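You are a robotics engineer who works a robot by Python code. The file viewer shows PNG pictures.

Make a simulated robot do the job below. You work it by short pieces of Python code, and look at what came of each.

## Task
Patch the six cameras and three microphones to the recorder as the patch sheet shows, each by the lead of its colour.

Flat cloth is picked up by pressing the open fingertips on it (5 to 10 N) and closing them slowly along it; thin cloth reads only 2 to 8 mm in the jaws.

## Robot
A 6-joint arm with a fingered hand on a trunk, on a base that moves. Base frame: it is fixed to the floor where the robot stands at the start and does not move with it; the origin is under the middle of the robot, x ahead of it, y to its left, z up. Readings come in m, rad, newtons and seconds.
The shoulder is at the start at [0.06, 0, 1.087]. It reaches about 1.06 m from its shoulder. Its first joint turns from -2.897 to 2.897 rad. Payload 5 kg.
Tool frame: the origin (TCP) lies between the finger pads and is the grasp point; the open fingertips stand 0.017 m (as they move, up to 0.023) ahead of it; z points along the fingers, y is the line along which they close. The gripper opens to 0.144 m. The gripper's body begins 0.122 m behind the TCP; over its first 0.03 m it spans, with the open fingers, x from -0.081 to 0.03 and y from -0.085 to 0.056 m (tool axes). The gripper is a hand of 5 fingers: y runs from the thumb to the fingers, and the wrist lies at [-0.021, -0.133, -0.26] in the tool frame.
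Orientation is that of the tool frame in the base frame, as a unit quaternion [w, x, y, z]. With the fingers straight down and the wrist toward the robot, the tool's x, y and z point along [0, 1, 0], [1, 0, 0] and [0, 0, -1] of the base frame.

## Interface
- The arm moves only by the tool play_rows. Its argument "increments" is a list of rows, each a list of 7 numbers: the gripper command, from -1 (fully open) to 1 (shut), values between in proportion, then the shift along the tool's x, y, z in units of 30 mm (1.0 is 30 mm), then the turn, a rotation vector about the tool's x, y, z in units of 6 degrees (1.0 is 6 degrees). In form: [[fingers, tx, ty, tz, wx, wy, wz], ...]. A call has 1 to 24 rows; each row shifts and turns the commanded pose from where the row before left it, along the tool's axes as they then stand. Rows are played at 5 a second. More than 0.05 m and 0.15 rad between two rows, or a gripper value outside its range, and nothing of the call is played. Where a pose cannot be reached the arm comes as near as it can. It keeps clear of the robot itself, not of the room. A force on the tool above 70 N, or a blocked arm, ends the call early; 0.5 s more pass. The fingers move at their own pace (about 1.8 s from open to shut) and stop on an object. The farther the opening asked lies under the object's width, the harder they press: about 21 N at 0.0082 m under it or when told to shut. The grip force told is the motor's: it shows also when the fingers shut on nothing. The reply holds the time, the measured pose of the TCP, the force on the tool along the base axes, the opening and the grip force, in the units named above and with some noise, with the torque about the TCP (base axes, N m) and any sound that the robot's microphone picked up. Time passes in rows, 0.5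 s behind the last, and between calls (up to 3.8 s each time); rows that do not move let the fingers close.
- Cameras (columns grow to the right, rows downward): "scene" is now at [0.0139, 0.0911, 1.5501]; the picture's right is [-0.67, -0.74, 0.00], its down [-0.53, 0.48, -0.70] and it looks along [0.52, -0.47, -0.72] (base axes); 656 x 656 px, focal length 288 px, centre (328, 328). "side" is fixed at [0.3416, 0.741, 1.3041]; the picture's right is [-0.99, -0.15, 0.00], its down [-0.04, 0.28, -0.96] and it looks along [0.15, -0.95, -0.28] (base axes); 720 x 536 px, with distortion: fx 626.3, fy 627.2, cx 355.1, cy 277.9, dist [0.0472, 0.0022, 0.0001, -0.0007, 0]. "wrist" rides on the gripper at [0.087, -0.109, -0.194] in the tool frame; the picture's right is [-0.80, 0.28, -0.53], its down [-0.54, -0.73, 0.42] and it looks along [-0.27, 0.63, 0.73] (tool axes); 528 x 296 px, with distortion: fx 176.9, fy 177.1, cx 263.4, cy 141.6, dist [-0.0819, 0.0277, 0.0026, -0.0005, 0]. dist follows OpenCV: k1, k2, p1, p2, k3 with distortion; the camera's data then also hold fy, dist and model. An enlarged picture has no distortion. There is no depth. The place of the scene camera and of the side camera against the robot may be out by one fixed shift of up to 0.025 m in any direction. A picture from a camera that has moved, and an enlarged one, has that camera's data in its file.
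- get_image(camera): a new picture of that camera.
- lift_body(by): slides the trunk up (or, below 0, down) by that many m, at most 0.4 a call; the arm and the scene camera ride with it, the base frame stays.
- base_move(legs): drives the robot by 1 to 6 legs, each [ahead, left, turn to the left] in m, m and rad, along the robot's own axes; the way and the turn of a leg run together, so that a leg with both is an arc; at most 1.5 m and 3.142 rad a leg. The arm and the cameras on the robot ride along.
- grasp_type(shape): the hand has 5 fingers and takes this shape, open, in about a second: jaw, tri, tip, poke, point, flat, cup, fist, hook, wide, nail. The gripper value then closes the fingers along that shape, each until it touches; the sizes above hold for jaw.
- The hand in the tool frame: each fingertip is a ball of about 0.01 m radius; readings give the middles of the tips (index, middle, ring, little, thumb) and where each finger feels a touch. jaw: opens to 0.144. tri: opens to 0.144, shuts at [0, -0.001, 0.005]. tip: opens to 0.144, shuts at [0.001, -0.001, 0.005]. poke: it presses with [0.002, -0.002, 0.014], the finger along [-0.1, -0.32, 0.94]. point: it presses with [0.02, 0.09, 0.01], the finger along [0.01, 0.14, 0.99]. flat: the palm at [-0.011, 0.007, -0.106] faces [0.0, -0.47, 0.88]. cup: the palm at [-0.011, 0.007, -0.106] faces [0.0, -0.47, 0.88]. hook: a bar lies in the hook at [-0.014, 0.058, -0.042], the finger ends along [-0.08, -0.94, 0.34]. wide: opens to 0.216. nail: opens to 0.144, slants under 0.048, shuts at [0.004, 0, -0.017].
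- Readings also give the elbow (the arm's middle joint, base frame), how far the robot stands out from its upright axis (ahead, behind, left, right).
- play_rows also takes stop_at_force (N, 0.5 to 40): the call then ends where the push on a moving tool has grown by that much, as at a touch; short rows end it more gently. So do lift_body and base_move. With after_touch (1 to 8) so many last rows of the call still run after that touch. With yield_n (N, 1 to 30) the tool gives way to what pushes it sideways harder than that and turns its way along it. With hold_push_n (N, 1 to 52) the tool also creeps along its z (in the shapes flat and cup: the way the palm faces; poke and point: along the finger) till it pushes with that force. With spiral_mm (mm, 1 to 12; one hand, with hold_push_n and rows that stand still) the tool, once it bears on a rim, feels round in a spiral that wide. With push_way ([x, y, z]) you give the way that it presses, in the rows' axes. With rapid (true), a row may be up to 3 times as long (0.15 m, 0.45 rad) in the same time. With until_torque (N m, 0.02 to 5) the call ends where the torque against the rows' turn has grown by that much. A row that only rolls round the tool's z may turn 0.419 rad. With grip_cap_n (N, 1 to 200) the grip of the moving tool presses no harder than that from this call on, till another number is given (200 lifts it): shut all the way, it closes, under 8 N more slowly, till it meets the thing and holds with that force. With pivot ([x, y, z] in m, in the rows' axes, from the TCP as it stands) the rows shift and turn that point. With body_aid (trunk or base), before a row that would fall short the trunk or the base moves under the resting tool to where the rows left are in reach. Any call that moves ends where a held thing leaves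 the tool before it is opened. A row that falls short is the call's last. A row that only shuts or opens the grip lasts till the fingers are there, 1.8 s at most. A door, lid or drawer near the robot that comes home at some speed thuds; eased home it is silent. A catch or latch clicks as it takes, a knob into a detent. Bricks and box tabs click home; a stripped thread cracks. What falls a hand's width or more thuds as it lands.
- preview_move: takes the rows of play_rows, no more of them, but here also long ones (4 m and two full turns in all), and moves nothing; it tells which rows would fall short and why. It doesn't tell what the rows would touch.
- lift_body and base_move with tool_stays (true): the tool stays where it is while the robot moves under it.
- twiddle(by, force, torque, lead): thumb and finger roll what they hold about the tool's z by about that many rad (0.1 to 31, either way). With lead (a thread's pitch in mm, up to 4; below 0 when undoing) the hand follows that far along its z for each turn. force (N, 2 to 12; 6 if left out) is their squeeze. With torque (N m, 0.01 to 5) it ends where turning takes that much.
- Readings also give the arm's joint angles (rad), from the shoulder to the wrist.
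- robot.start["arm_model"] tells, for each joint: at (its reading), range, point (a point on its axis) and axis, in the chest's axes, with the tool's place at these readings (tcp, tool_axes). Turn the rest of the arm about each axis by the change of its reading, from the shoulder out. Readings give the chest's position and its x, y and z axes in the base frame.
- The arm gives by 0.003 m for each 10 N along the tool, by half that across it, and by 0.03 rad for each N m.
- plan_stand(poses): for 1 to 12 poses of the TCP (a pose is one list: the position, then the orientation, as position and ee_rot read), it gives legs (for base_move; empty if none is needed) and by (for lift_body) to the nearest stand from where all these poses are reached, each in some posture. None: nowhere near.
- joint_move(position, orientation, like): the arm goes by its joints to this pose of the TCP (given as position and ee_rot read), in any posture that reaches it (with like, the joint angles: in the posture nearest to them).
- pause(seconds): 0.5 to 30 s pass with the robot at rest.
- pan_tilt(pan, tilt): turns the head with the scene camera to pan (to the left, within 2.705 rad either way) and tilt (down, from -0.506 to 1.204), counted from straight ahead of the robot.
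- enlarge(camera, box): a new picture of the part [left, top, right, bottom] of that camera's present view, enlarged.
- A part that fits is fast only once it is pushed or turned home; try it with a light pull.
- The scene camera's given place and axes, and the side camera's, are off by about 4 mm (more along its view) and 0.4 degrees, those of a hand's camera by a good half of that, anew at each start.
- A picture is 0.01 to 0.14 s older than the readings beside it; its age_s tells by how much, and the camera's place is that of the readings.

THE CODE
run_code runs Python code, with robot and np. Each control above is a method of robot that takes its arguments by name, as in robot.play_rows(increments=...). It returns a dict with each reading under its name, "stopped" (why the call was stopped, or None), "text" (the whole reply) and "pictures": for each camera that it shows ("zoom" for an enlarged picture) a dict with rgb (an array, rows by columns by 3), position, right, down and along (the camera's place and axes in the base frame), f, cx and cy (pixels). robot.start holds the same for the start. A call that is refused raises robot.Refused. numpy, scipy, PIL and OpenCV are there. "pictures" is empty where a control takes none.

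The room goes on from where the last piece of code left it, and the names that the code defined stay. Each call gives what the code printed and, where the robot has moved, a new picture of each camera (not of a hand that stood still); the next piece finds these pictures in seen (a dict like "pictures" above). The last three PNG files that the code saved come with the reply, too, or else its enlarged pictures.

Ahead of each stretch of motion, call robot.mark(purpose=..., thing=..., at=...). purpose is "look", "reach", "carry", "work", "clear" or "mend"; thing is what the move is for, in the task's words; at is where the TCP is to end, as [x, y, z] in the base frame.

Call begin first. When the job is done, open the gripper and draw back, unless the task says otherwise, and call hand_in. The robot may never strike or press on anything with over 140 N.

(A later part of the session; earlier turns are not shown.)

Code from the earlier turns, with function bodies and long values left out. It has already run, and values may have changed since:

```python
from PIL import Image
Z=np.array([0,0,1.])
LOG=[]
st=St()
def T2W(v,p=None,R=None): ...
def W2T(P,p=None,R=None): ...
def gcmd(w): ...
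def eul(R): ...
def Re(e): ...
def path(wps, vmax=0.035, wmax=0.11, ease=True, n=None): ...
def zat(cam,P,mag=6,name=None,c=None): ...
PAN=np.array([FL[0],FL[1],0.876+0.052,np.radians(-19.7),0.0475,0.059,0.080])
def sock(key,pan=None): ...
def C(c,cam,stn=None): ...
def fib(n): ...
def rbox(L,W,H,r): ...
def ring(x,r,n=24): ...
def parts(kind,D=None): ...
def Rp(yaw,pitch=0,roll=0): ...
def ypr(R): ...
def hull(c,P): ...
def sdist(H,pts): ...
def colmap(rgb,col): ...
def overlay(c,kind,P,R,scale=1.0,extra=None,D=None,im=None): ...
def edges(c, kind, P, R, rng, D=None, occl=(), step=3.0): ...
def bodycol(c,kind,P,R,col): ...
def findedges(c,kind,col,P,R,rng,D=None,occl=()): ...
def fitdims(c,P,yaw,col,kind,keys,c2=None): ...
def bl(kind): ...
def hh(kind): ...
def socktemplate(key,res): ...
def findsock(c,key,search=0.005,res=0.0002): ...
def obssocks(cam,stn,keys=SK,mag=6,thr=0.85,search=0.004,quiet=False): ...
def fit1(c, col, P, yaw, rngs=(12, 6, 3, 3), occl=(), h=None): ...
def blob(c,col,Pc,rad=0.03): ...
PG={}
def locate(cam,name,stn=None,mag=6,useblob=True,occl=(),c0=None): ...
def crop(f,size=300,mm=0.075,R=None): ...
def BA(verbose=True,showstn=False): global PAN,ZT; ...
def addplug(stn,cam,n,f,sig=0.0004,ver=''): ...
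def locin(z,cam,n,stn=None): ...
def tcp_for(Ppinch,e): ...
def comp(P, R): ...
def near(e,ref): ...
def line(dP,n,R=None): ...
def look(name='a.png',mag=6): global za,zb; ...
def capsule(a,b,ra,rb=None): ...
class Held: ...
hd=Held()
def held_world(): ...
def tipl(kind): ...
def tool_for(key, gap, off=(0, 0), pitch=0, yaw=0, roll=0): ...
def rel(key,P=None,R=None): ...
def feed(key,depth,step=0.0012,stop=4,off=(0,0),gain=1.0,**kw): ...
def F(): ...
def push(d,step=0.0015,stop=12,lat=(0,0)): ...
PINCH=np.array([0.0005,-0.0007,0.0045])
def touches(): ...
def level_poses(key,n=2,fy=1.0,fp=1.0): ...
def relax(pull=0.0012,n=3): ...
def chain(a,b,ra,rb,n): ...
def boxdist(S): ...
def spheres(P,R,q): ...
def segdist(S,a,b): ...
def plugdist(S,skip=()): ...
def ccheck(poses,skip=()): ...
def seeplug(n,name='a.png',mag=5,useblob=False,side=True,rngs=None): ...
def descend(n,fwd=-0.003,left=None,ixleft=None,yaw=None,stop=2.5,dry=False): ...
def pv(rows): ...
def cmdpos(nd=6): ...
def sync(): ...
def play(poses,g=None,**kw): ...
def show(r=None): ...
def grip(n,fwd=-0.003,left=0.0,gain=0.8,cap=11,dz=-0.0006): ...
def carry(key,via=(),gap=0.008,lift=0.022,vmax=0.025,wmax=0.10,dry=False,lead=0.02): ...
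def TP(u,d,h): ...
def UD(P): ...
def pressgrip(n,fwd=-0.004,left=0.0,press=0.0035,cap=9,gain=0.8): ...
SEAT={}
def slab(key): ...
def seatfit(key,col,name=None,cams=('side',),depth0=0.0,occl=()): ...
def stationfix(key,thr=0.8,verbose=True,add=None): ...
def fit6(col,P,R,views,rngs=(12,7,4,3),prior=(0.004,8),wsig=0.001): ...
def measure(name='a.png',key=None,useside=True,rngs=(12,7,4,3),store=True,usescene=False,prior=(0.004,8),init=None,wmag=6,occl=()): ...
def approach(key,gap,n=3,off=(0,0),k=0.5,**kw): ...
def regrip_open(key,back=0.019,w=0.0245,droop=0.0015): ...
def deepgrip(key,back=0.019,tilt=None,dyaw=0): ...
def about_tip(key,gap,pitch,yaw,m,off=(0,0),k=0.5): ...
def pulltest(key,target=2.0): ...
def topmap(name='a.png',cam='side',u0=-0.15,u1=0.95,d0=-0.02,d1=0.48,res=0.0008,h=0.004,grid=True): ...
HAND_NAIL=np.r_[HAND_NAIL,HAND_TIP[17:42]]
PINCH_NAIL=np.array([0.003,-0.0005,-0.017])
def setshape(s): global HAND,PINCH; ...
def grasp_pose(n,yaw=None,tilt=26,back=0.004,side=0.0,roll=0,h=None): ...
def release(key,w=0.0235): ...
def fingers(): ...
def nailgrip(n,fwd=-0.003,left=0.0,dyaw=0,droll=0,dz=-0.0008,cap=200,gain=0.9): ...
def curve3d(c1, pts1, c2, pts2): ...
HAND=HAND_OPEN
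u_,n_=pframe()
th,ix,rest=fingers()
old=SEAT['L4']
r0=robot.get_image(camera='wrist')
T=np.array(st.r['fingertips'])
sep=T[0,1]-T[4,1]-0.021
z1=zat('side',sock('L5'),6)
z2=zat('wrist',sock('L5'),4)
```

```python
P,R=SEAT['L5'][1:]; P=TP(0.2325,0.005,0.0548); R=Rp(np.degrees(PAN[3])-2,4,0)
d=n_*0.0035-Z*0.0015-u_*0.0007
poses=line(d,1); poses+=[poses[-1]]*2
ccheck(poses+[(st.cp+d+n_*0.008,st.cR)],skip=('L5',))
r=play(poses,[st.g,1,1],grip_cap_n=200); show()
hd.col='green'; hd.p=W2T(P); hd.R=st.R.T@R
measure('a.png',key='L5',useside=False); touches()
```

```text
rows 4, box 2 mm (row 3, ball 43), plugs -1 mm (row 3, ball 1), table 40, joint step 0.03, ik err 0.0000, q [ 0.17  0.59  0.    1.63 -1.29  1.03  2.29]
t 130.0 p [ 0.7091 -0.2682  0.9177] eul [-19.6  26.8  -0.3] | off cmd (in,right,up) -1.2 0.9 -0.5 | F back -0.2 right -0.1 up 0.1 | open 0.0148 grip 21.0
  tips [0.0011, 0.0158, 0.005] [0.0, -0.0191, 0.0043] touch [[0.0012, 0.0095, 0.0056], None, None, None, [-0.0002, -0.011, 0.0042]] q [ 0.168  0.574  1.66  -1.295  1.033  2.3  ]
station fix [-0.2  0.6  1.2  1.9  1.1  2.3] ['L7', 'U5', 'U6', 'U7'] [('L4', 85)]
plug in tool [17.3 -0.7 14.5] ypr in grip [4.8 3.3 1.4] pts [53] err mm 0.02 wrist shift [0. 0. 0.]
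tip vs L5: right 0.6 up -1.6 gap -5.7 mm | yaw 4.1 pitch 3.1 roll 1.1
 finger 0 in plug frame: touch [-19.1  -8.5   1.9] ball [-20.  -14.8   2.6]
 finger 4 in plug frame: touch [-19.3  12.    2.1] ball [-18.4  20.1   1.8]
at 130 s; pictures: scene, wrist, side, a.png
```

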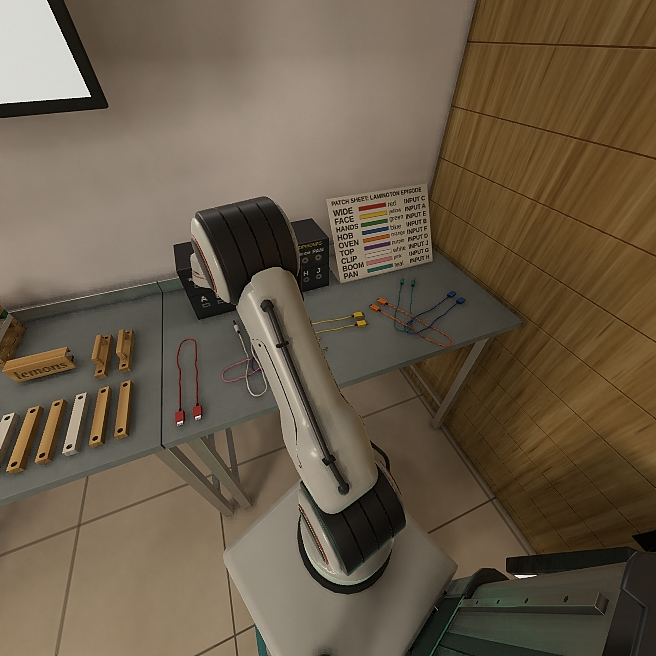

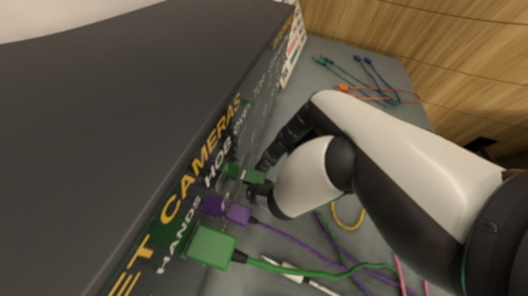

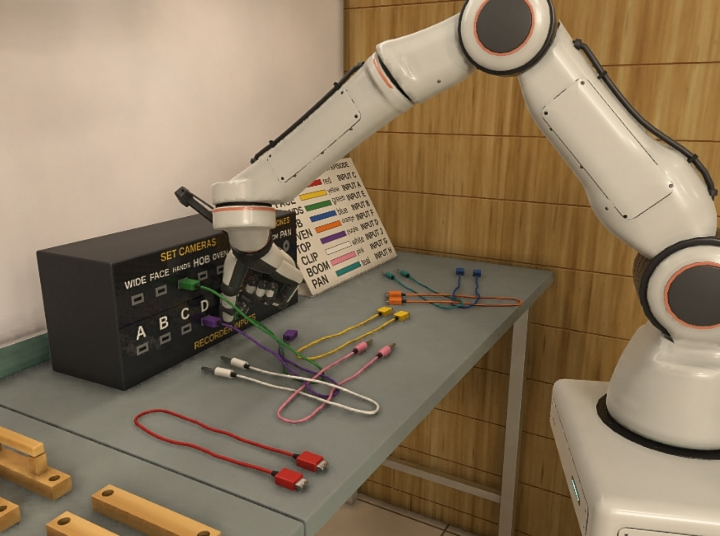

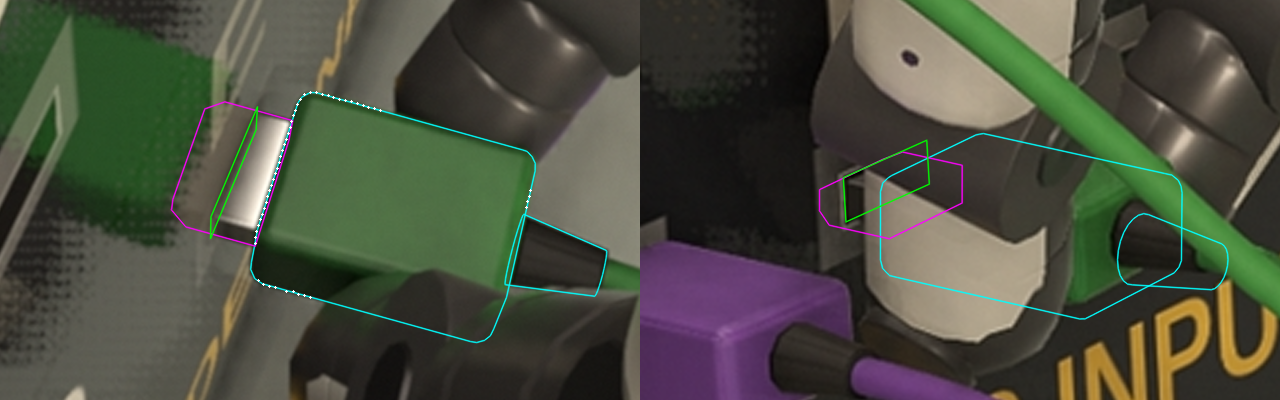

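```python
robot.mark(purpose='mend',thing='green plug in input E',at=list(st.p+n_*0.006))
poses=[(st.cp+n_*a-u_*b+Z*c,st.cR) for a,b,c in ((0.003,0.0012,0.0003),(0.007,0.002,0.0005),(0.0105,0.0025,0.0005),(0.0135,0.003,0.0005))]
r=play(poses,stop_at_force=20); show()
measure('a.png',key='L5',useside=False); touches()
```

```text
t 131.3 p [ 0.7159 -0.2689  0.9172] eul [-20.2  26.6  -0.1] | off cmd (in,right,up) -8.1 2.3 -1.5 | F back 17.7 right 2.7 up 2.7 | open 0.0148 grip 21.3
  tips [0.0007, 0.0175, 0.0058] [-0.0034, -0.0167, 0.0024] touch [[0.0002, 0.0099, 0.0055], None, None, None, [-0.0031, -0.0085, 0.0039]] q [ 0.168  0.602  1.616 -1.281  1.051  2.276]
station fix [-0.2 -0.4  0.9  2.2  0.1  2.3] ['L7', 'U6', 'U7'] [('L4', 87)]
plug in tool [17.4  0.4 14.7] ypr in grip [6.5 2.2 1.2] pts [8] err mm 0.01 wrist shift [ 0.  0. -0.]
tip vs L5: right 0.1 up -2.6 gap -12.4 mm | yaw 5.3 pitch 1.7 roll 1.2
 finger 0 in plug frame: touch [-20.4  -7.2   1.4] ball [-20.7 -14.8   1.5]
 finger 4 in plug frame: touch [-22.   11.5   0.9] ball [-21.9  19.8   2. ]
at 131 s; pictures: scene, wrist, side, a.png
```

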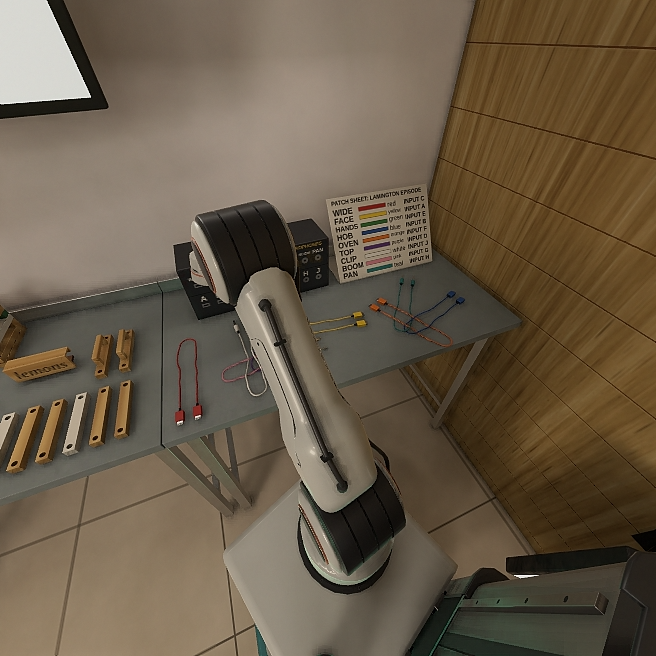

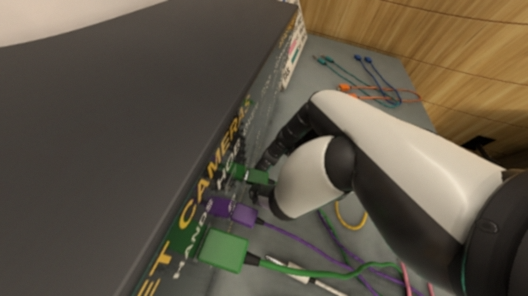

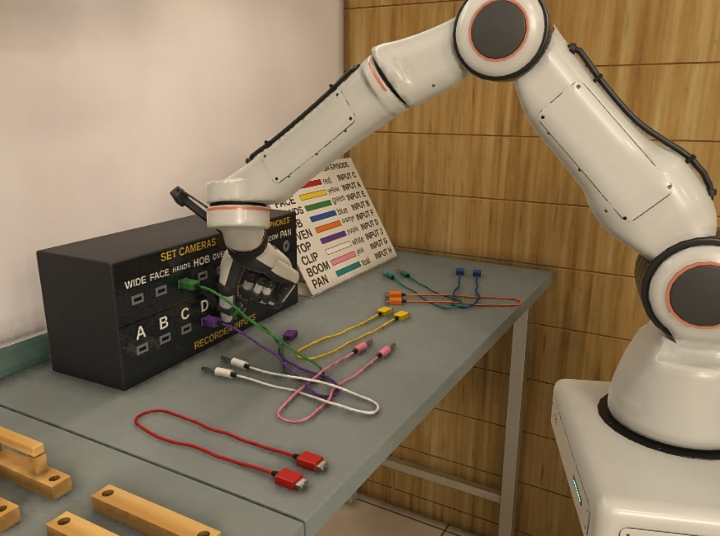

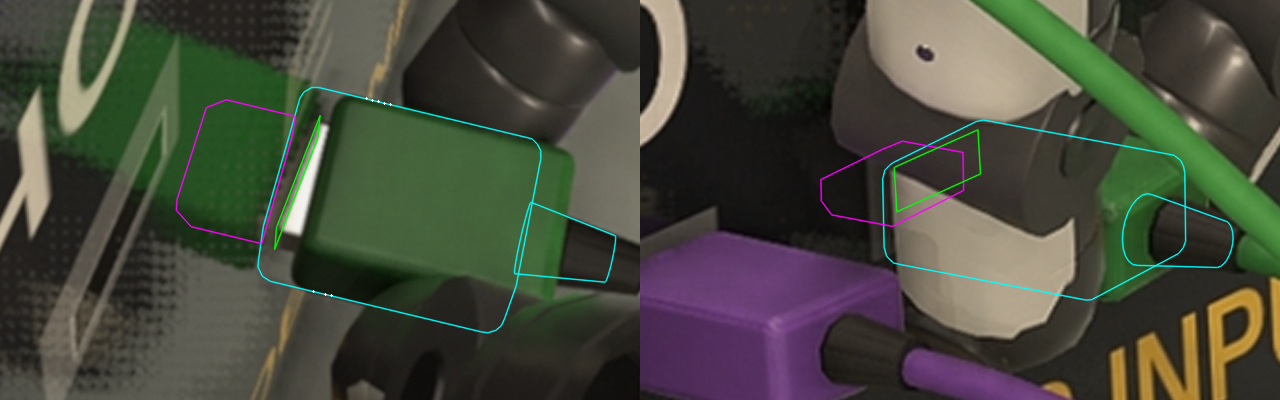

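```python
P,R=held_world()
measure('a.png',key='L5',useside=False,init=(P-n_*0.0045+Z*0.001,R),store=False)
```

```text
station fix [-0.2 -0.4  1.   2.2  0.1  2.3] ['L7', 'U6', 'U7'] [('L4', 87)]
plug in tool [14.6 -0.2 11.1] ypr in grip [7.7 6.3 3. ] pts [15] err mm 0.02 wrist shift [-0. -0.  0.]
tip vs L5: right -0.8 up 0.1 gap -8.3 mm | yaw 6.4 pitch 5.9 roll 3.0
at 131 s; pictures: a.png
```

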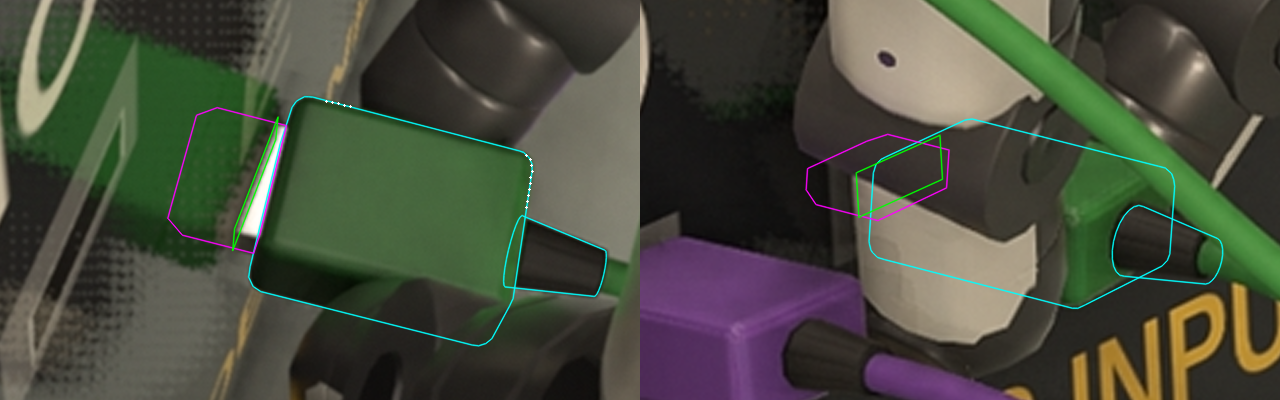

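```python
e=eul(st.cR); pin=st.cp+st.cR@PINCH; poses=[]
for s in (0.35,0.7,1.0):
    Q=Re(e+[-2.5*s,0,0]); poses.append((pin+(-u_*0.0033+Z*0.0012+n_*0.0012)*s-Q@PINCH,Q))
r=play(poses); show()
P,R=hd.last[:2]
measure('a.png',key='L5',useside=False,init=(sock('L5')-n_*0.001,Rp(np.degrees(PAN[3])+2,3,1)),store=False)
```

```text
t 132.2 p [ 0.7183 -0.2678  0.9188] eul [-22.4  26.7  -0.5] | off cmd (in,right,up) -7.3 3.9 -1.1 | F back 16.3 right 4.5 up 0.6 | open 0.0153 grip 21.0
  tips [0.0012, 0.0179, 0.0054] [-0.0047, -0.0157, 0.0021] touch [[0.0004, 0.0113, 0.0059], None, None, None, [-0.0035, -0.0079, 0.0029]] q [ 0.155  0.621  1.583 -1.281  1.108  2.276]
station fix [-0.3  0.2  0.4  0.2  0.4 -0.2] [] [('L4', 81)]
plug in tool [12.4  1.3 12.6] ypr in grip [7.5 3.3 3.5] pts [17] err mm 0.01 wrist shift [0. 0. 0.]
tip vs L5: right 0.1 up -1.1 gap -8.8 mm | yaw 3.9 pitch 3.0 roll 3.1
at 132 s; pictures: scene, wrist, side, a.png
```

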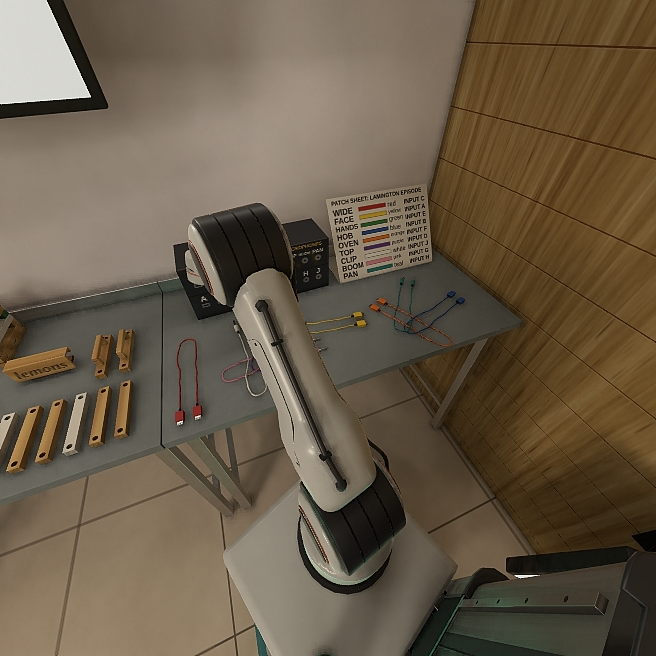

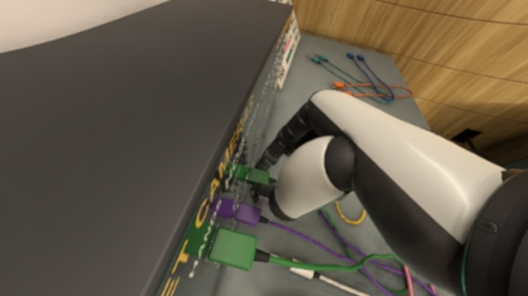

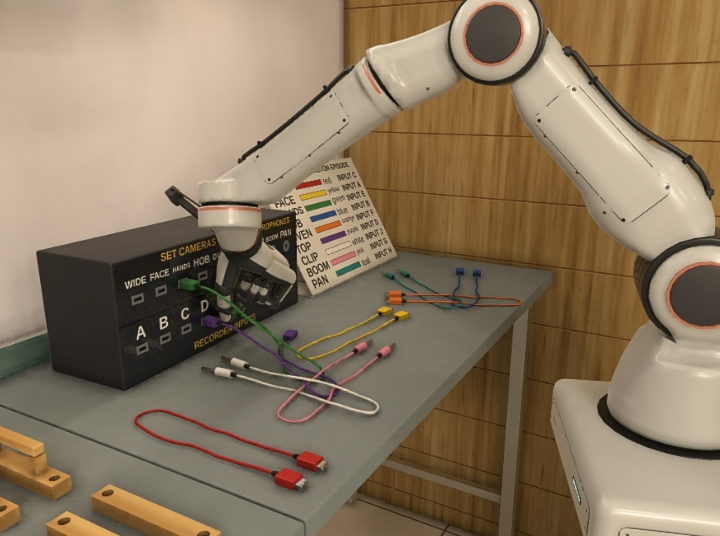

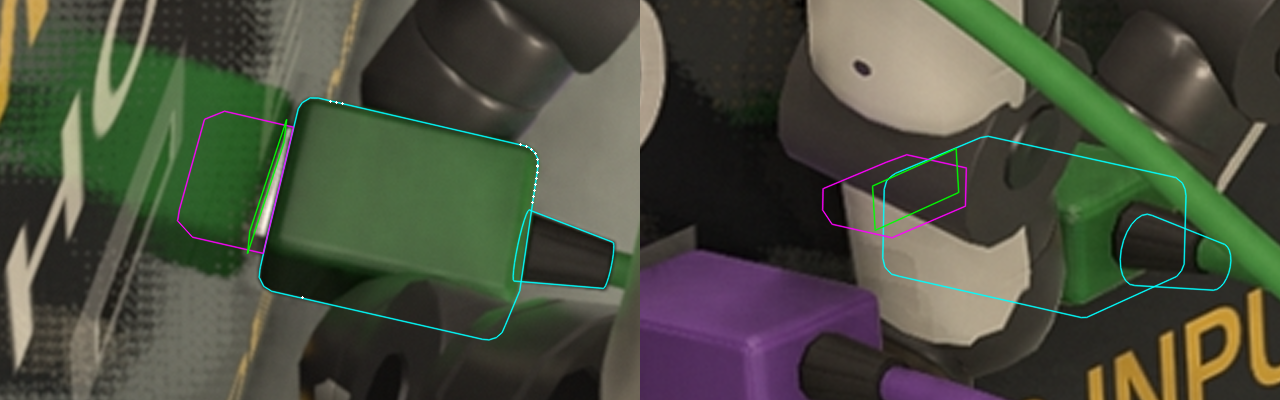

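```python
S=spheres(st.p,st.R,st.q); d=boxdist(S); o=np.argsort(d)[:6]; print([(int(i),round(d[i]*1000,1)) for i in o], len(HAND))
dp=plugdist(S,('L5',)); o=np.argsort(dp)[:4]; print([(int(i),round(dp[i]*1000,1)) for i in o])
print(st.r['ft_torque'])
poses=[(st.cp+n_*a-u_*b,st.cR) for a,b in ((0.001,0.0008),(0.002,0.0015),(0.0025,0.002))]
r=play(poses); show()
measure('a.png',key='L5',useside=False,init=(sock('L5')-n_*0.0007,Rp(np.degrees(PAN[3])+2,2,1)),store=False)
```

```text
[(43, np.float64(1.1)), (0, np.float64(3.4)), (9, np.float64(6.9)), (1, np.float64(6.9)), (44, np.float64(7.9)), (42, np.float64(8.2))] 45
[(1, np.float64(-3.3)), (0, np.float64(1.6)), (2, np.float64(3.3)), (42, np.float64(4.0))]
[0.0, 0.09, -0.24]
t 132.9 p [ 0.7202 -0.2665  0.9186] eul [-22.5  26.5  -0.5] | off cmd (in,right,up) -8.5 4.0 -1.3 | F back 19.2 right 4.6 up 1.1 | open 0.0159 grip 20.8
  tips [0.0012, 0.0193, 0.0048] [-0.0047, -0.0157, 0.0021] touch [[-0.0005, 0.0123, 0.0058], None, None, None, [-0.0043, -0.0082, 0.0031]] q [ 0.152  0.628  1.571 -1.279  1.117  2.269]
station fix [-1.   0.1  0.5  0.   1.  -0.4] [] [('L4', 67)]
plug in tool [12.5  1.8 11. ] ypr in grip [4.9 3.3 2. ] pts [16] err mm 0.02 wrist shift [-0. -0.  0.]
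tip vs L5: right -0.8 up 0.2 gap -9.5 mm | yaw 1.2 pitch 2.8 roll 1.6
at 133 s; pictures: scene, wrist, side, a.png
```

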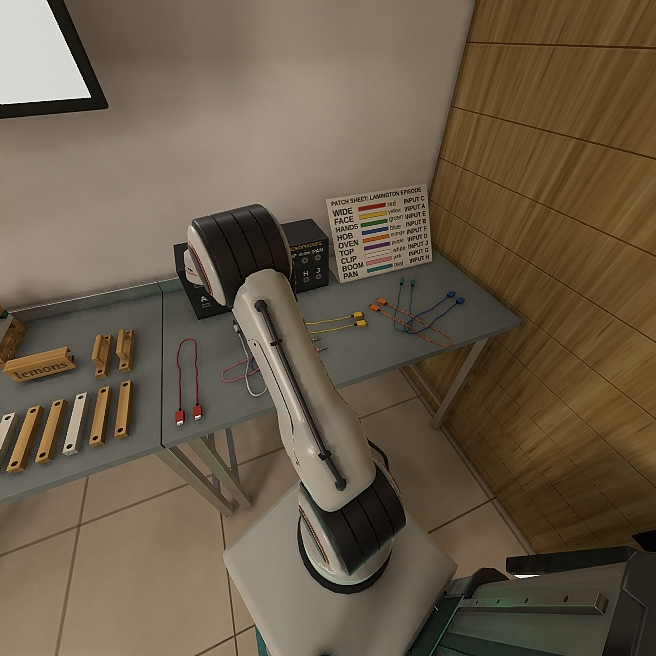

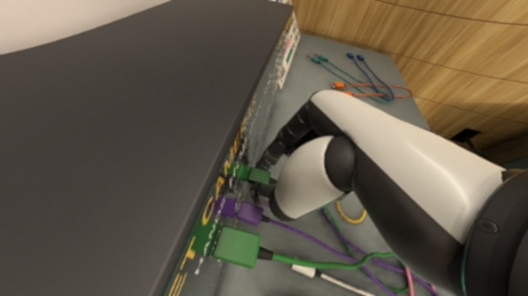

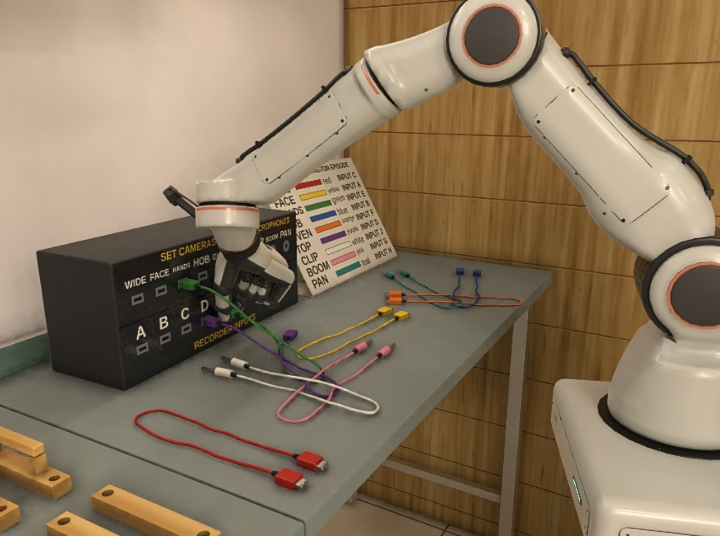

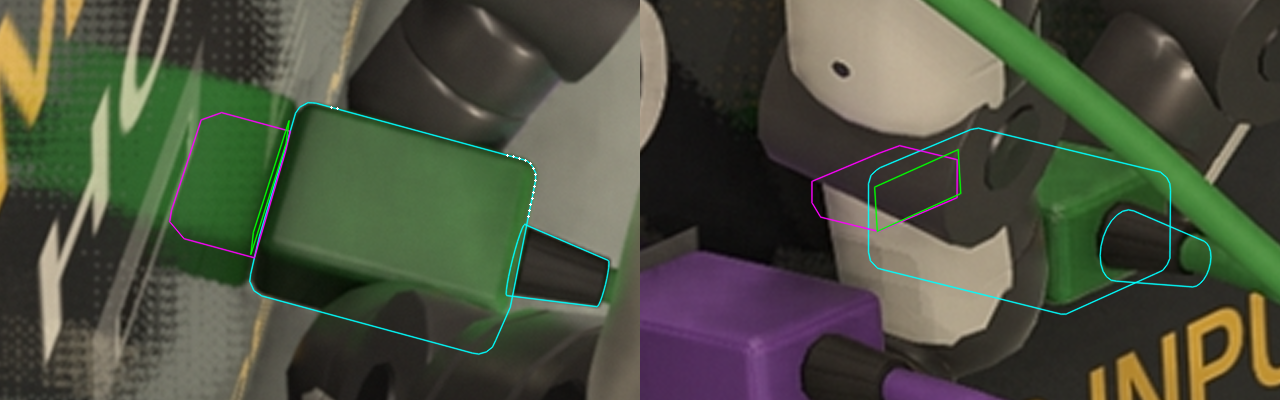

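```python
r=pulltest('L5',3.0)
measure('a.png',key='L5',useside=False,init=(sock('L5')-n_*0.0007,Rp(np.degrees(PAN[3])+1,1,1)),store=False)
```

```text
t 134.1 p [ 0.7178 -0.2657  0.9188] eul [-21.7  27.2  -0.4] | off cmd (in,right,up) 1.7 0.8 0.1 | F back -2.1 right 2.9 up -0.7 | open 0.016 grip 20.9
  tips [0.001, 0.0177, 0.0062] [-0.0032, -0.0164, 0.0032] touch [[0.0012, 0.0128, 0.0066], None, None, None, [-0.0027, -0.0084, 0.0028]] q [ 0.154  0.604  1.609 -1.293  1.087  2.3  ]
station fix [-0.4  0.1  0.8  1.9  0.4  1.6] ['L7', 'U6', 'U7'] [('L4', 68)]
plug in tool [14.8  1.9 12.4] ypr in grip [3.6 1.6 1.6] pts [13] err mm 0.01 wrist shift [-0. -0.  0.]
tip vs L5: right -0.7 up 0.2 gap -9.8 mm | yaw 0.7 pitch 1.8 roll 1.2
at 134 s; pictures: scene, wrist, side, a.png
```

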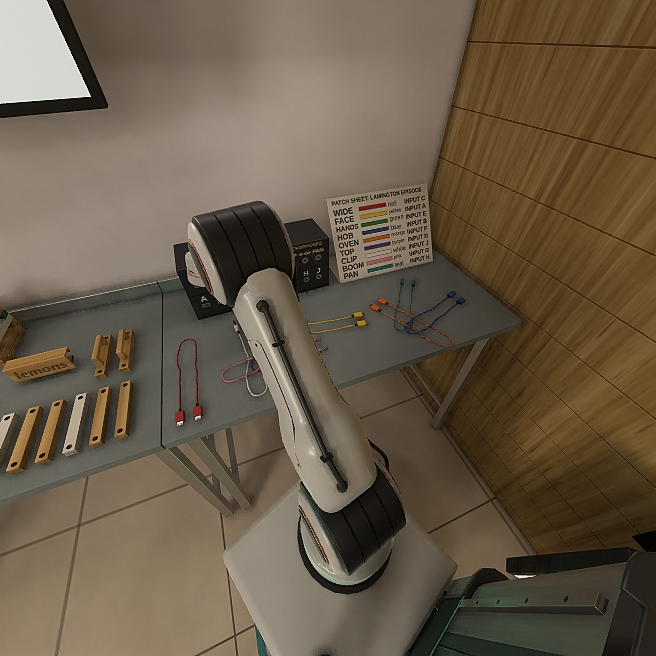

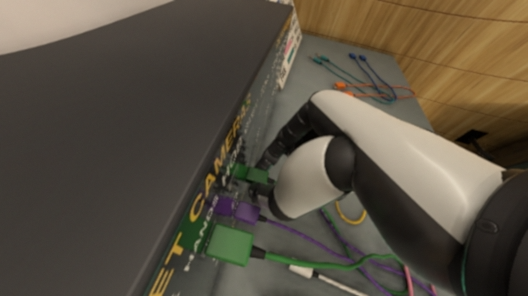

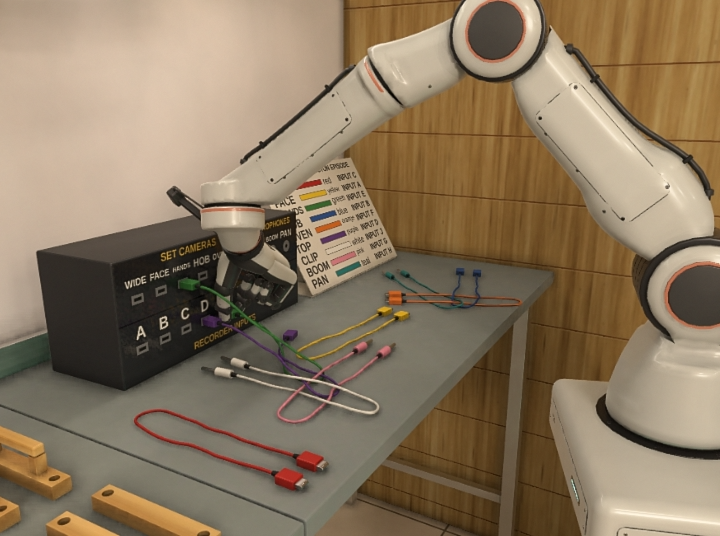

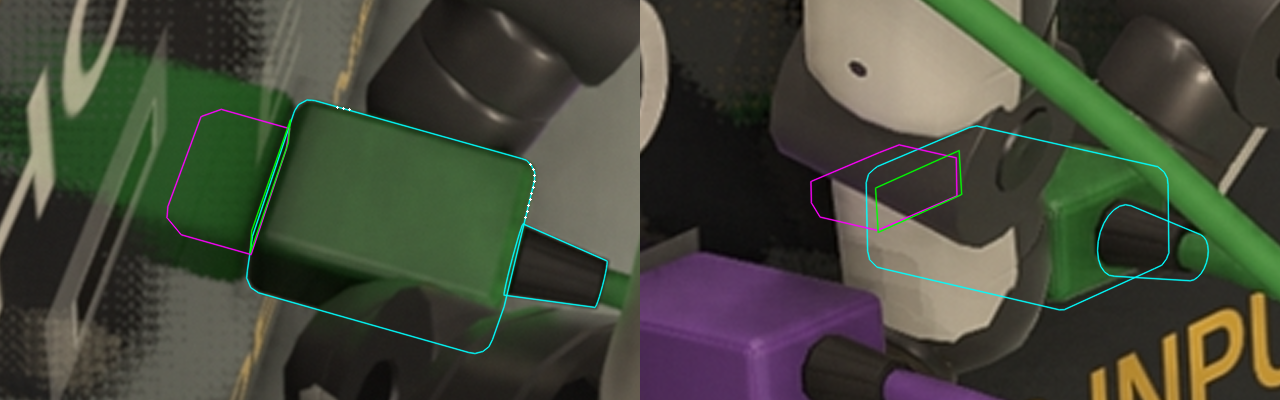

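```python
robot.mark(purpose='clear',thing='green plug in input E',at=list(st.p+Z*0.024))
poses=line(u_*0.0015+n_*0.001,1); r=play(poses,gcmd(0.0225)); r=play([(st.cp,st.cR)],gcmd(0.0225)); show()
col,PD,RD=SEAT['L4']; print(UD(PD),ypr(RD))
ballD=PD+RD@[-0.028,-0.0078,0.0088]   # level with the top rear edge, right of the boot
e_=[-19,27,0]; Q=Re(e_); tb=np.array([0,-0.0105,0.0042])
Pb=ballD-n_*0.014-Q@tb
print(UD(ballD),UD(Pb))
p1=st.cp+Z*0.012-n_*0.004; p2=st.cp+Z*0.025-n_*0.014; p3=Pb+Z*0.017-n_*0.003+u_*0.004
poses=path([(p1,eul(st.cR)),(p2,[-20,27,0]),(p3,e_),(Pb,e_)],vmax=0.008)
gs=[st.g if (p[2]-st.cp[2])<0.019 and i<5 else 1 for i,(p,_) in enumerate(poses)]
print(gs); ccheck(poses)
robot.mark(purpose='reach',thing='purple plug in input D',at=list(Pb))
r=play(poses,gs); show()
print('thumb',UD(T2W(st.r['fingertips'][4])),'index',UD(T2W(st.r['fingertips'][0])))
z1=zat('side',sock('L4')-n_*0.02,6); z2=zat('wrist',sock('L4')-n_*0.02,4)
Image.fromarray(z1['rgb']).save('a.png'); Image.fromarray(z2['rgb']).save('b.png')
```

```text
t 135.1 p [ 0.7173 -0.2659  0.9188] eul [-21.9  27.2  -0.3] | off cmd (in,right,up) 0.3 -0.3 0.1 | F back 0.4 right -0.5 up -0.3 | open 0.026 grip 0.1
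  tips [0.0009, 0.0219, 0.0056] [-0.0024, -0.0201, 0.0024] touch None q [ 0.155  0.606  1.607 -1.29   1.086  2.295]
[0.1834 0.0014 0.0554] [-23.3854  -1.5111   0.1791]
[0.189  0.0297 0.0649] [0.1995 0.0456 0.0686]
[0.6875, 0.6875, 0.6875, 1, 1, 1, 1, 1, 1, 1, 1, 1]
rows 12, box 4 mm (row 0, ball 43), plugs -2 mm (row 0, ball 1), table 44, joint step 0.03, ik err 0.0001, q [ 0.1   0.52  0.    1.71 -1.29  1.07  2.32]
t 138.0 p [ 0.7025 -0.229   0.9283] eul [-19.   27.3  -0.4] | off cmd (in,right,up) 0.3 -0.7 -0.0 | F back 0.3 right 0.2 up 0.6 | open 0.0 grip 20.7
  tips [0.0017, 0.0071, 0.0062] [-0.0001, -0.007, 0.0044] touch None q [ 0.101  0.524  1.716 -1.304  1.073  2.332]
thumb [0.1919 0.0434 0.0646] index [0.206  0.041  0.0639]
at 138 s; pictures: scene, wrist, side, a.png, b.png
```

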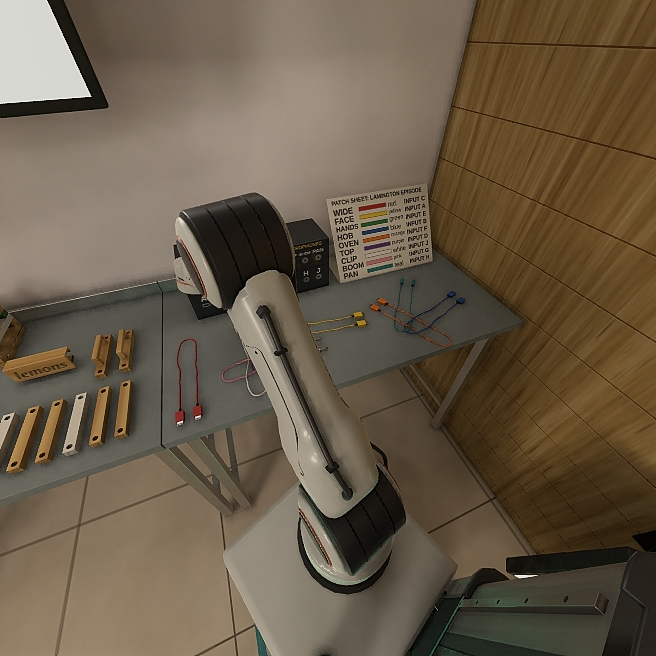

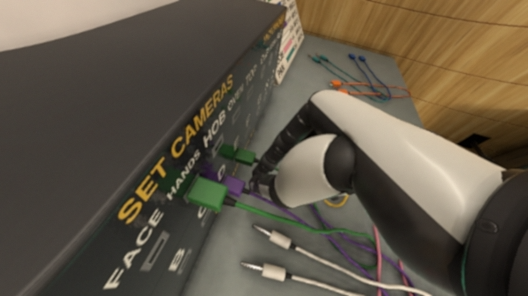

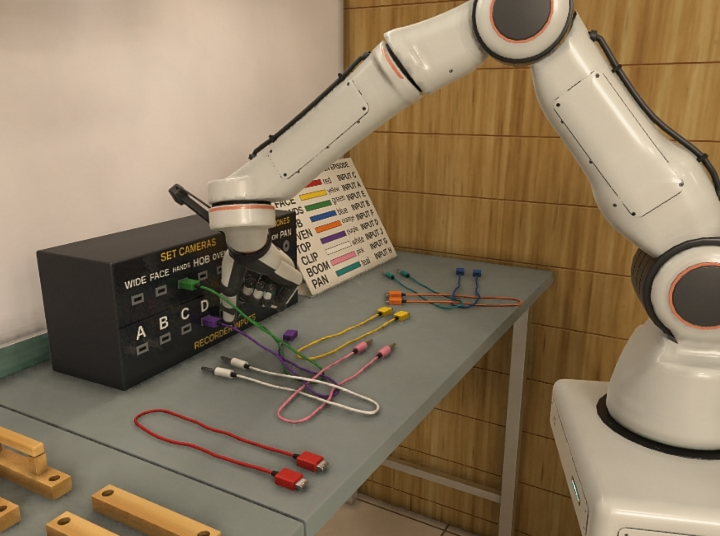

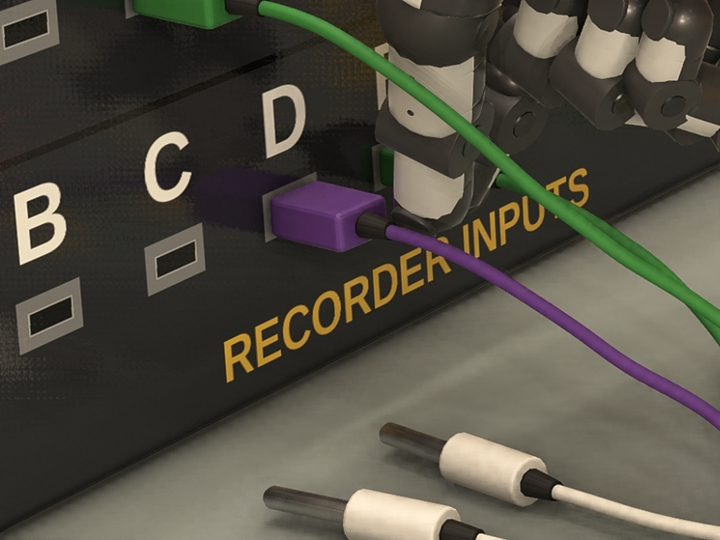

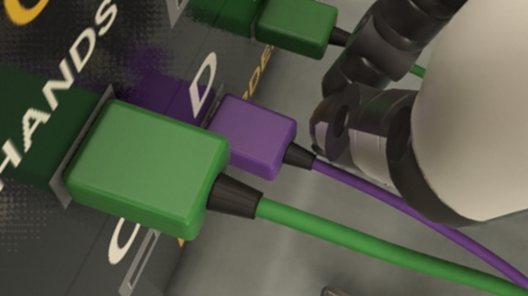

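```python
robot.mark(purpose='work',thing='purple plug in input D',at=list(st.p+n_*0.009))
dl=-u_*0.0016-Z*0.0014
poses=[(st.cp+n_*a+dl*b,st.cR) for a,b in ((0.002,0.6),(0.005,1),(0.008,1),(0.011,1),(0.0135,1),(0.0155,1))]
r=play(poses,stop_at_force=12); show()
print('thumb',UD(T2W(st.r['fingertips'][4])),'index',UD(T2W(st.r['fingertips'][0])))
th,ix,rest=fingers()
im=seatfit('L4','purple','a.png',cams=('side',),depth0=0.0005,occl=())
z2=zat('wrist',sock('L4')-n_*0.02,4); Image.fromarray(z2['rgb']).save('b.png')
```

```text
STOPPED: stopped in row 6: the force on the tool changed by as much as was asked; the commanded pose now lies on the ro
t 139.9 p [ 0.7101 -0.2313  0.9269] eul [-19.1  26.6  -0.1] | off cmd (in,right,up) -2.0 0.5 0.3 | F back 6.1 right 1.8 up -0.2 | open 0.0 grip 20.7
  tips [0.0015, 0.0091, 0.0058] [-0.0019, -0.0062, 0.0026] touch None q [ 0.108  0.548  1.674 -1.285  1.079  2.297]
thumb [0.1924 0.0379 0.064 ] index [0.2077 0.0335 0.0627]
L4 purple gap to panel 0.3 mm, right -0.0 up -0.0, yaw -0.6 pitch 0.6 roll -0.4 [85]
at 140 s; pictures: scene, wrist, side, a.png, b.png
```

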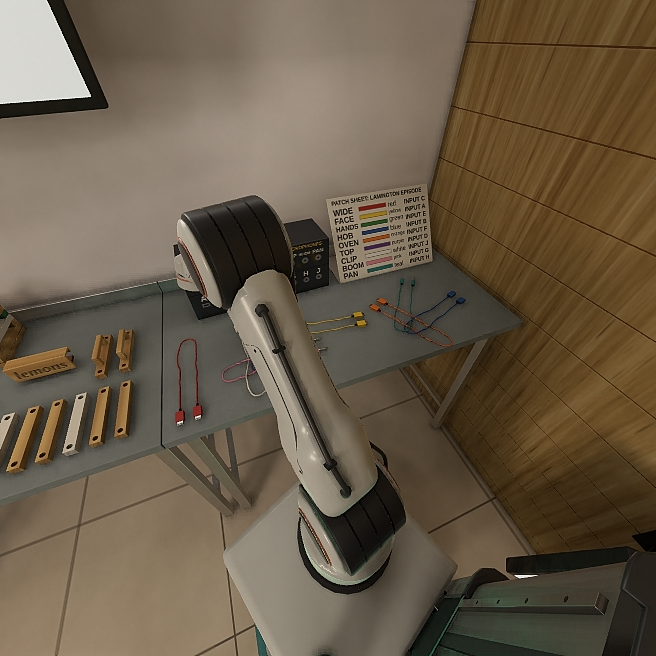

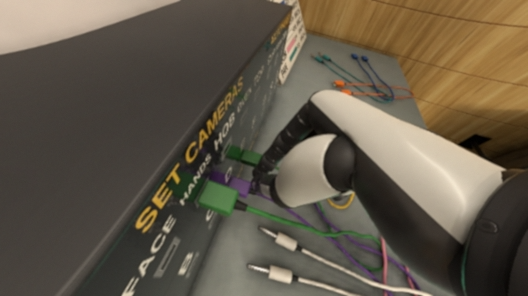

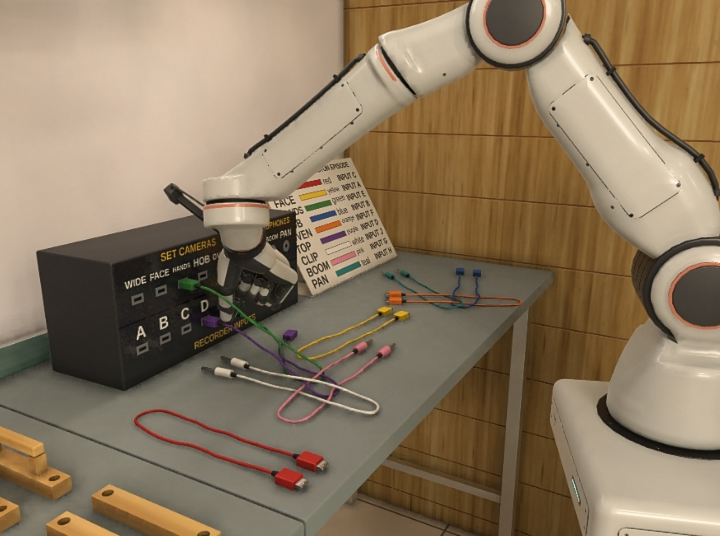

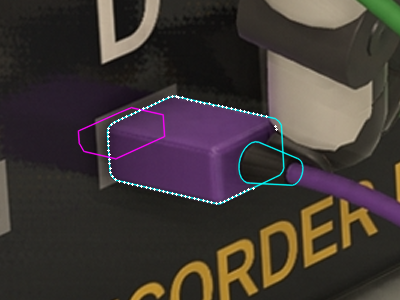

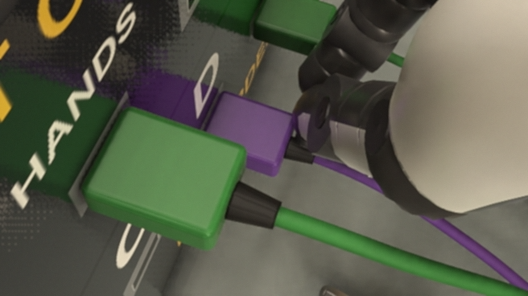

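```python
topmap('a.png')
z1=zat('side',TP(0.25,0.2,0.03),2.5); Image.fromarray(z1['rgb']).save('b.png')
print({k:(UD(v[0]).round(3),round(v[1])) for k,v in PG.items()})
```

```text
{'red1': (array([-0.08 ,  0.347,  0.006]), 156), 'red2': (array([-0.038,  0.35 ,  0.006]), 156), 'white1': (array([0.11 , 0.099, 0.007]), -18), 'white2': (array([0.152, 0.098, 0.007]), -19), 'purple1': (array([0.22 , 0.07 , 0.006]), -43), 'purple2': (array([0.296, 0.11 , 0.006]), -103), 'green1': (array([0.326, 0.026, 0.006]), -33), 'green2': (array([0.416, 0.123, 0.006]), -92), 'yellow1': (array([0.499, 0.195, 0.006]), -116), 'yellow2': (array([0.49 , 0.236, 0.006]), -118), 'pink1': (array([0.297, 0.243, 0.007]), -98), 'pink2': (array([0.304, 0.287, 0.007]), -99), 'orange1': (array([0.572, 0.186, 0.009]), 7), 'orange2': (array([0.572, 0.186, 0.009]), 7), 'teal1': (array([0.742, 0.095, 0.007]), -61), 'teal2': (array([0.775, 0.121, 0.007]), -61), 'blue1': (array([0.849, 0.232, 0.009]), -100), 'blue2': (array([0.854, 0.272, 0.009]), -95)}
at 140 s; pictures: a.png, b.png
```

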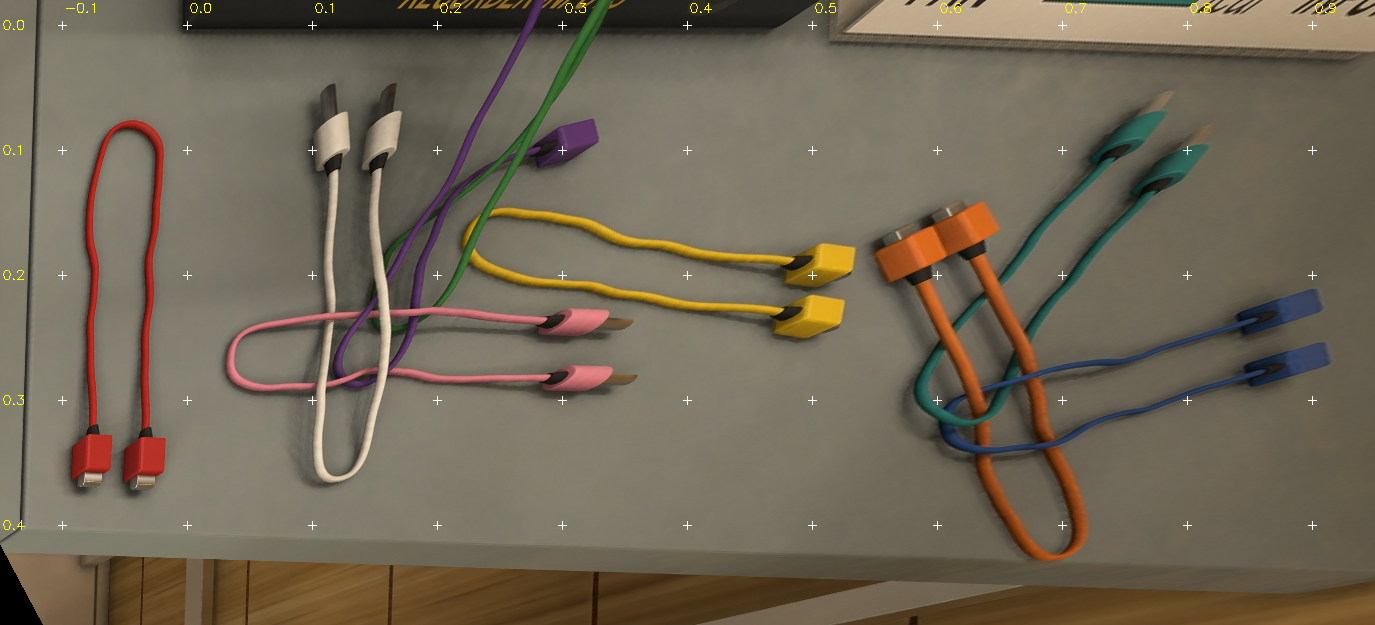

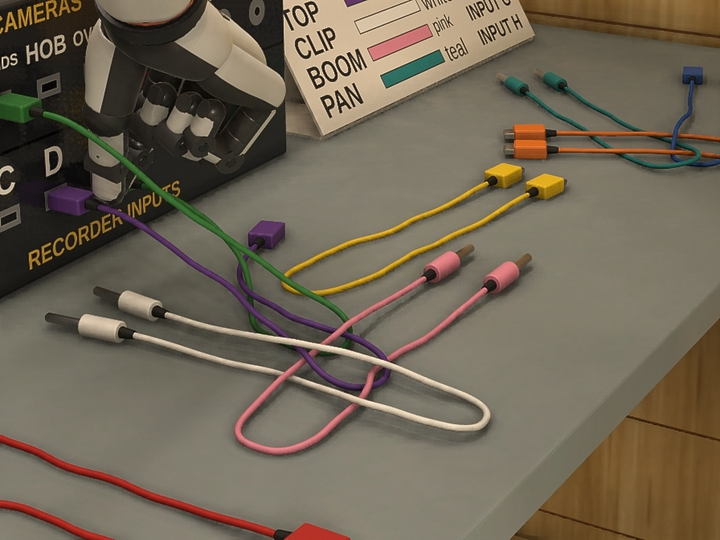

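```python
print(np.round(HAND_NAIL*1000,1)[:20]); print(PINCH_NAIL)
for L in LOG:
    if L.get('shape')=='nail':
        T=np.array(L['fingertips']); print(L['t'],L['opening'],T[0],T[4],L['finger_force'],L.get('touch'))
ims=[]
for nm in ('pink1','pink2'):
    f=locate('side',nm); print(nm,UD(f['Pc']).round(4),round(f['yaw'],1),len(f['E']),round(f['e'],2)); PG[nm]=[f['Pc'],f['yaw']]
    ims.append(overlay(f['c'],f['kind'],f['P'],Rp(f['yaw']),1.0,f['E']))
Image.fromarray(np.concatenate(ims,1)).save('a.png')
```

```text
[[   3.   -21.   -17.5   10. ]
 [   2.7  -31.3  -20.3   10.5]
 [   2.3  -41.7  -23.2   11. ]
 [   2.   -52.   -26.    11.5]
 [   1.   -53.   -42.    13. ]
 [   0.5  -53.   -57.5   14.5]
 [   0.   -53.   -73.    16. ]
 [   5.   -48.   -90.    20. ]
 [   6.5  -43.  -107.5   21. ]
 [   8.   -38.  -125.    22. ]
 [   2.    20.   -16.     9. ]
 [   2.    30.5  -21.     9.5]
 [   2.    41.   -26.    10. ]
 [   3.    52.   -40.    11. ]
 [   4.    62.   -55.    14. ]
 [   6.    56.   -72.    13. ]
 [   8.    49.   -88.5   14.5]
 [  10.    42.  -105.    16. ]
 [ -14.    12.   -45.    13. ]
 [ -14.    30.   -45.5   13.5]]
[ 0.003  -0.0005 -0.017 ]
0.9 0.1402 [0.0002 0.076  0.0064] [-0.0003 -0.0834  0.0029] 0.1 None
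5.2 0.0284 [ 0.0023  0.0247 -0.0162] [ 0.003  -0.0264 -0.0179] 0.0 None
71.3 0.1368 [0.0005 0.0791 0.0055] [ 0.0017 -0.0822  0.0024] 0.0 None
72.2 0.1091 [-0.0005  0.058   0.0058] [ 0.0009 -0.0659  0.0063] 0.1 None
77.3 0.0302 [ 0.0033  0.0251 -0.0153] [ 0.0026 -0.0265 -0.019 ] 0.2 [[-0.0032, 0.0183, -0.0066], None, None, None, None]
78.5 0.0169 [ 0.0038  0.0169 -0.0155] [ 0.004  -0.0208 -0.0198] 15.4 [[0.0041, 0.0099, -0.0164], None, None, None, [0.0015, -0.0148, -0.0165]]
82.8 0.0139 [ 0.0045  0.0156 -0.0147] [ 0.0033 -0.0201 -0.0183] 6.9 [[0.0047, 0.0087, -0.015], None, None, None, [0.0032, -0.0121, -0.0165]]
83.9 0.0139 [ 0.0045  0.0156 -0.0147] [ 0.0033 -0.0201 -0.0183] 6.7 [[0.005, 0.0093, -0.0148], None, None, None, [0.003, -0.0124, -0.0181]]
85.6 0.014 [ 0.0034  0.0163 -0.0155] [ 0.0027 -0.0196 -0.0199] 21.0 [[0.0025, 0.0091, -0.0137], None, None, None, [0.0001, -0.0112, -0.0161]]
86.8 0.0147 [ 0.0034  0.0163 -0.0155] [ 0.0028 -0.0191 -0.0188] 20.8 [[0.0018, 0.009, -0.0126], None, None, None, [0.0005, -0.0117, -0.014]]
87.9 0.0131 [ 0.0034  0.0163 -0.0155] [ 0.0043 -0.0201 -0.0185] 21.4 [[0.0034, 0.0088, -0.0142], None, None, None, [0.0021, -0.0112, -0.0151]]
90.7 0.0281 [ 0.0026  0.0241 -0.0156] [ 0.0028 -0.0256 -0.0172] 0.1 None
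94.2 0.035 [ 0.0026  0.0274 -0.0164] [ 0.0034 -0.0272 -0.0179] 0.2 None
95.7 0.0368 [ 0.0026  0.0274 -0.0164] [ 0.0017 -0.0304 -0.0176] 0.0 None
97.5 0.0357 [ 0.0026  0.0274 -0.0164] [ 0.0025 -0.0289 -0.0174] 0.0 [None, None, None, None, [-0.0017, -0.0472, -0.0117]]
100.5 0.0355 [ 0.0026  0.0274 -0.0164] [ 0.0025 -0.0289 -0.0174] 0.1 None
103.6 0.1313 [0.0004 0.0807 0.0038] [ 0.     -0.0834  0.0031] 0.1 None
107.1 0.1313 [0.0004 0.0807 0.0038] [ 0.     -0.0834  0.0031] 0.0 None
109.5 0.1313 [0.0004 0.0807 0.0038] [-0.0006 -0.0846  0.0022] 0.0 [None, None, None, None, [-0.0059, -0.0819, 0.0063]]
114.2 0.1286 [0.0004 0.0807 0.0038] [ 0.0012 -0.0768  0.0039] 0.0 [None, None, None, None, [-0.0078, -0.0856, 0.0129]]
116.2 0.13 [0.0004 0.0807 0.0038] [ 0.0005 -0.0827  0.0027] 0.0 None
pink1 [0.3013 0.2409 0.007 ] -111.0 74 0.32
pink2 [0.3042 0.2854 0.007 ] -110.1 73 0.33
at 140 s; pictures: a.png
```

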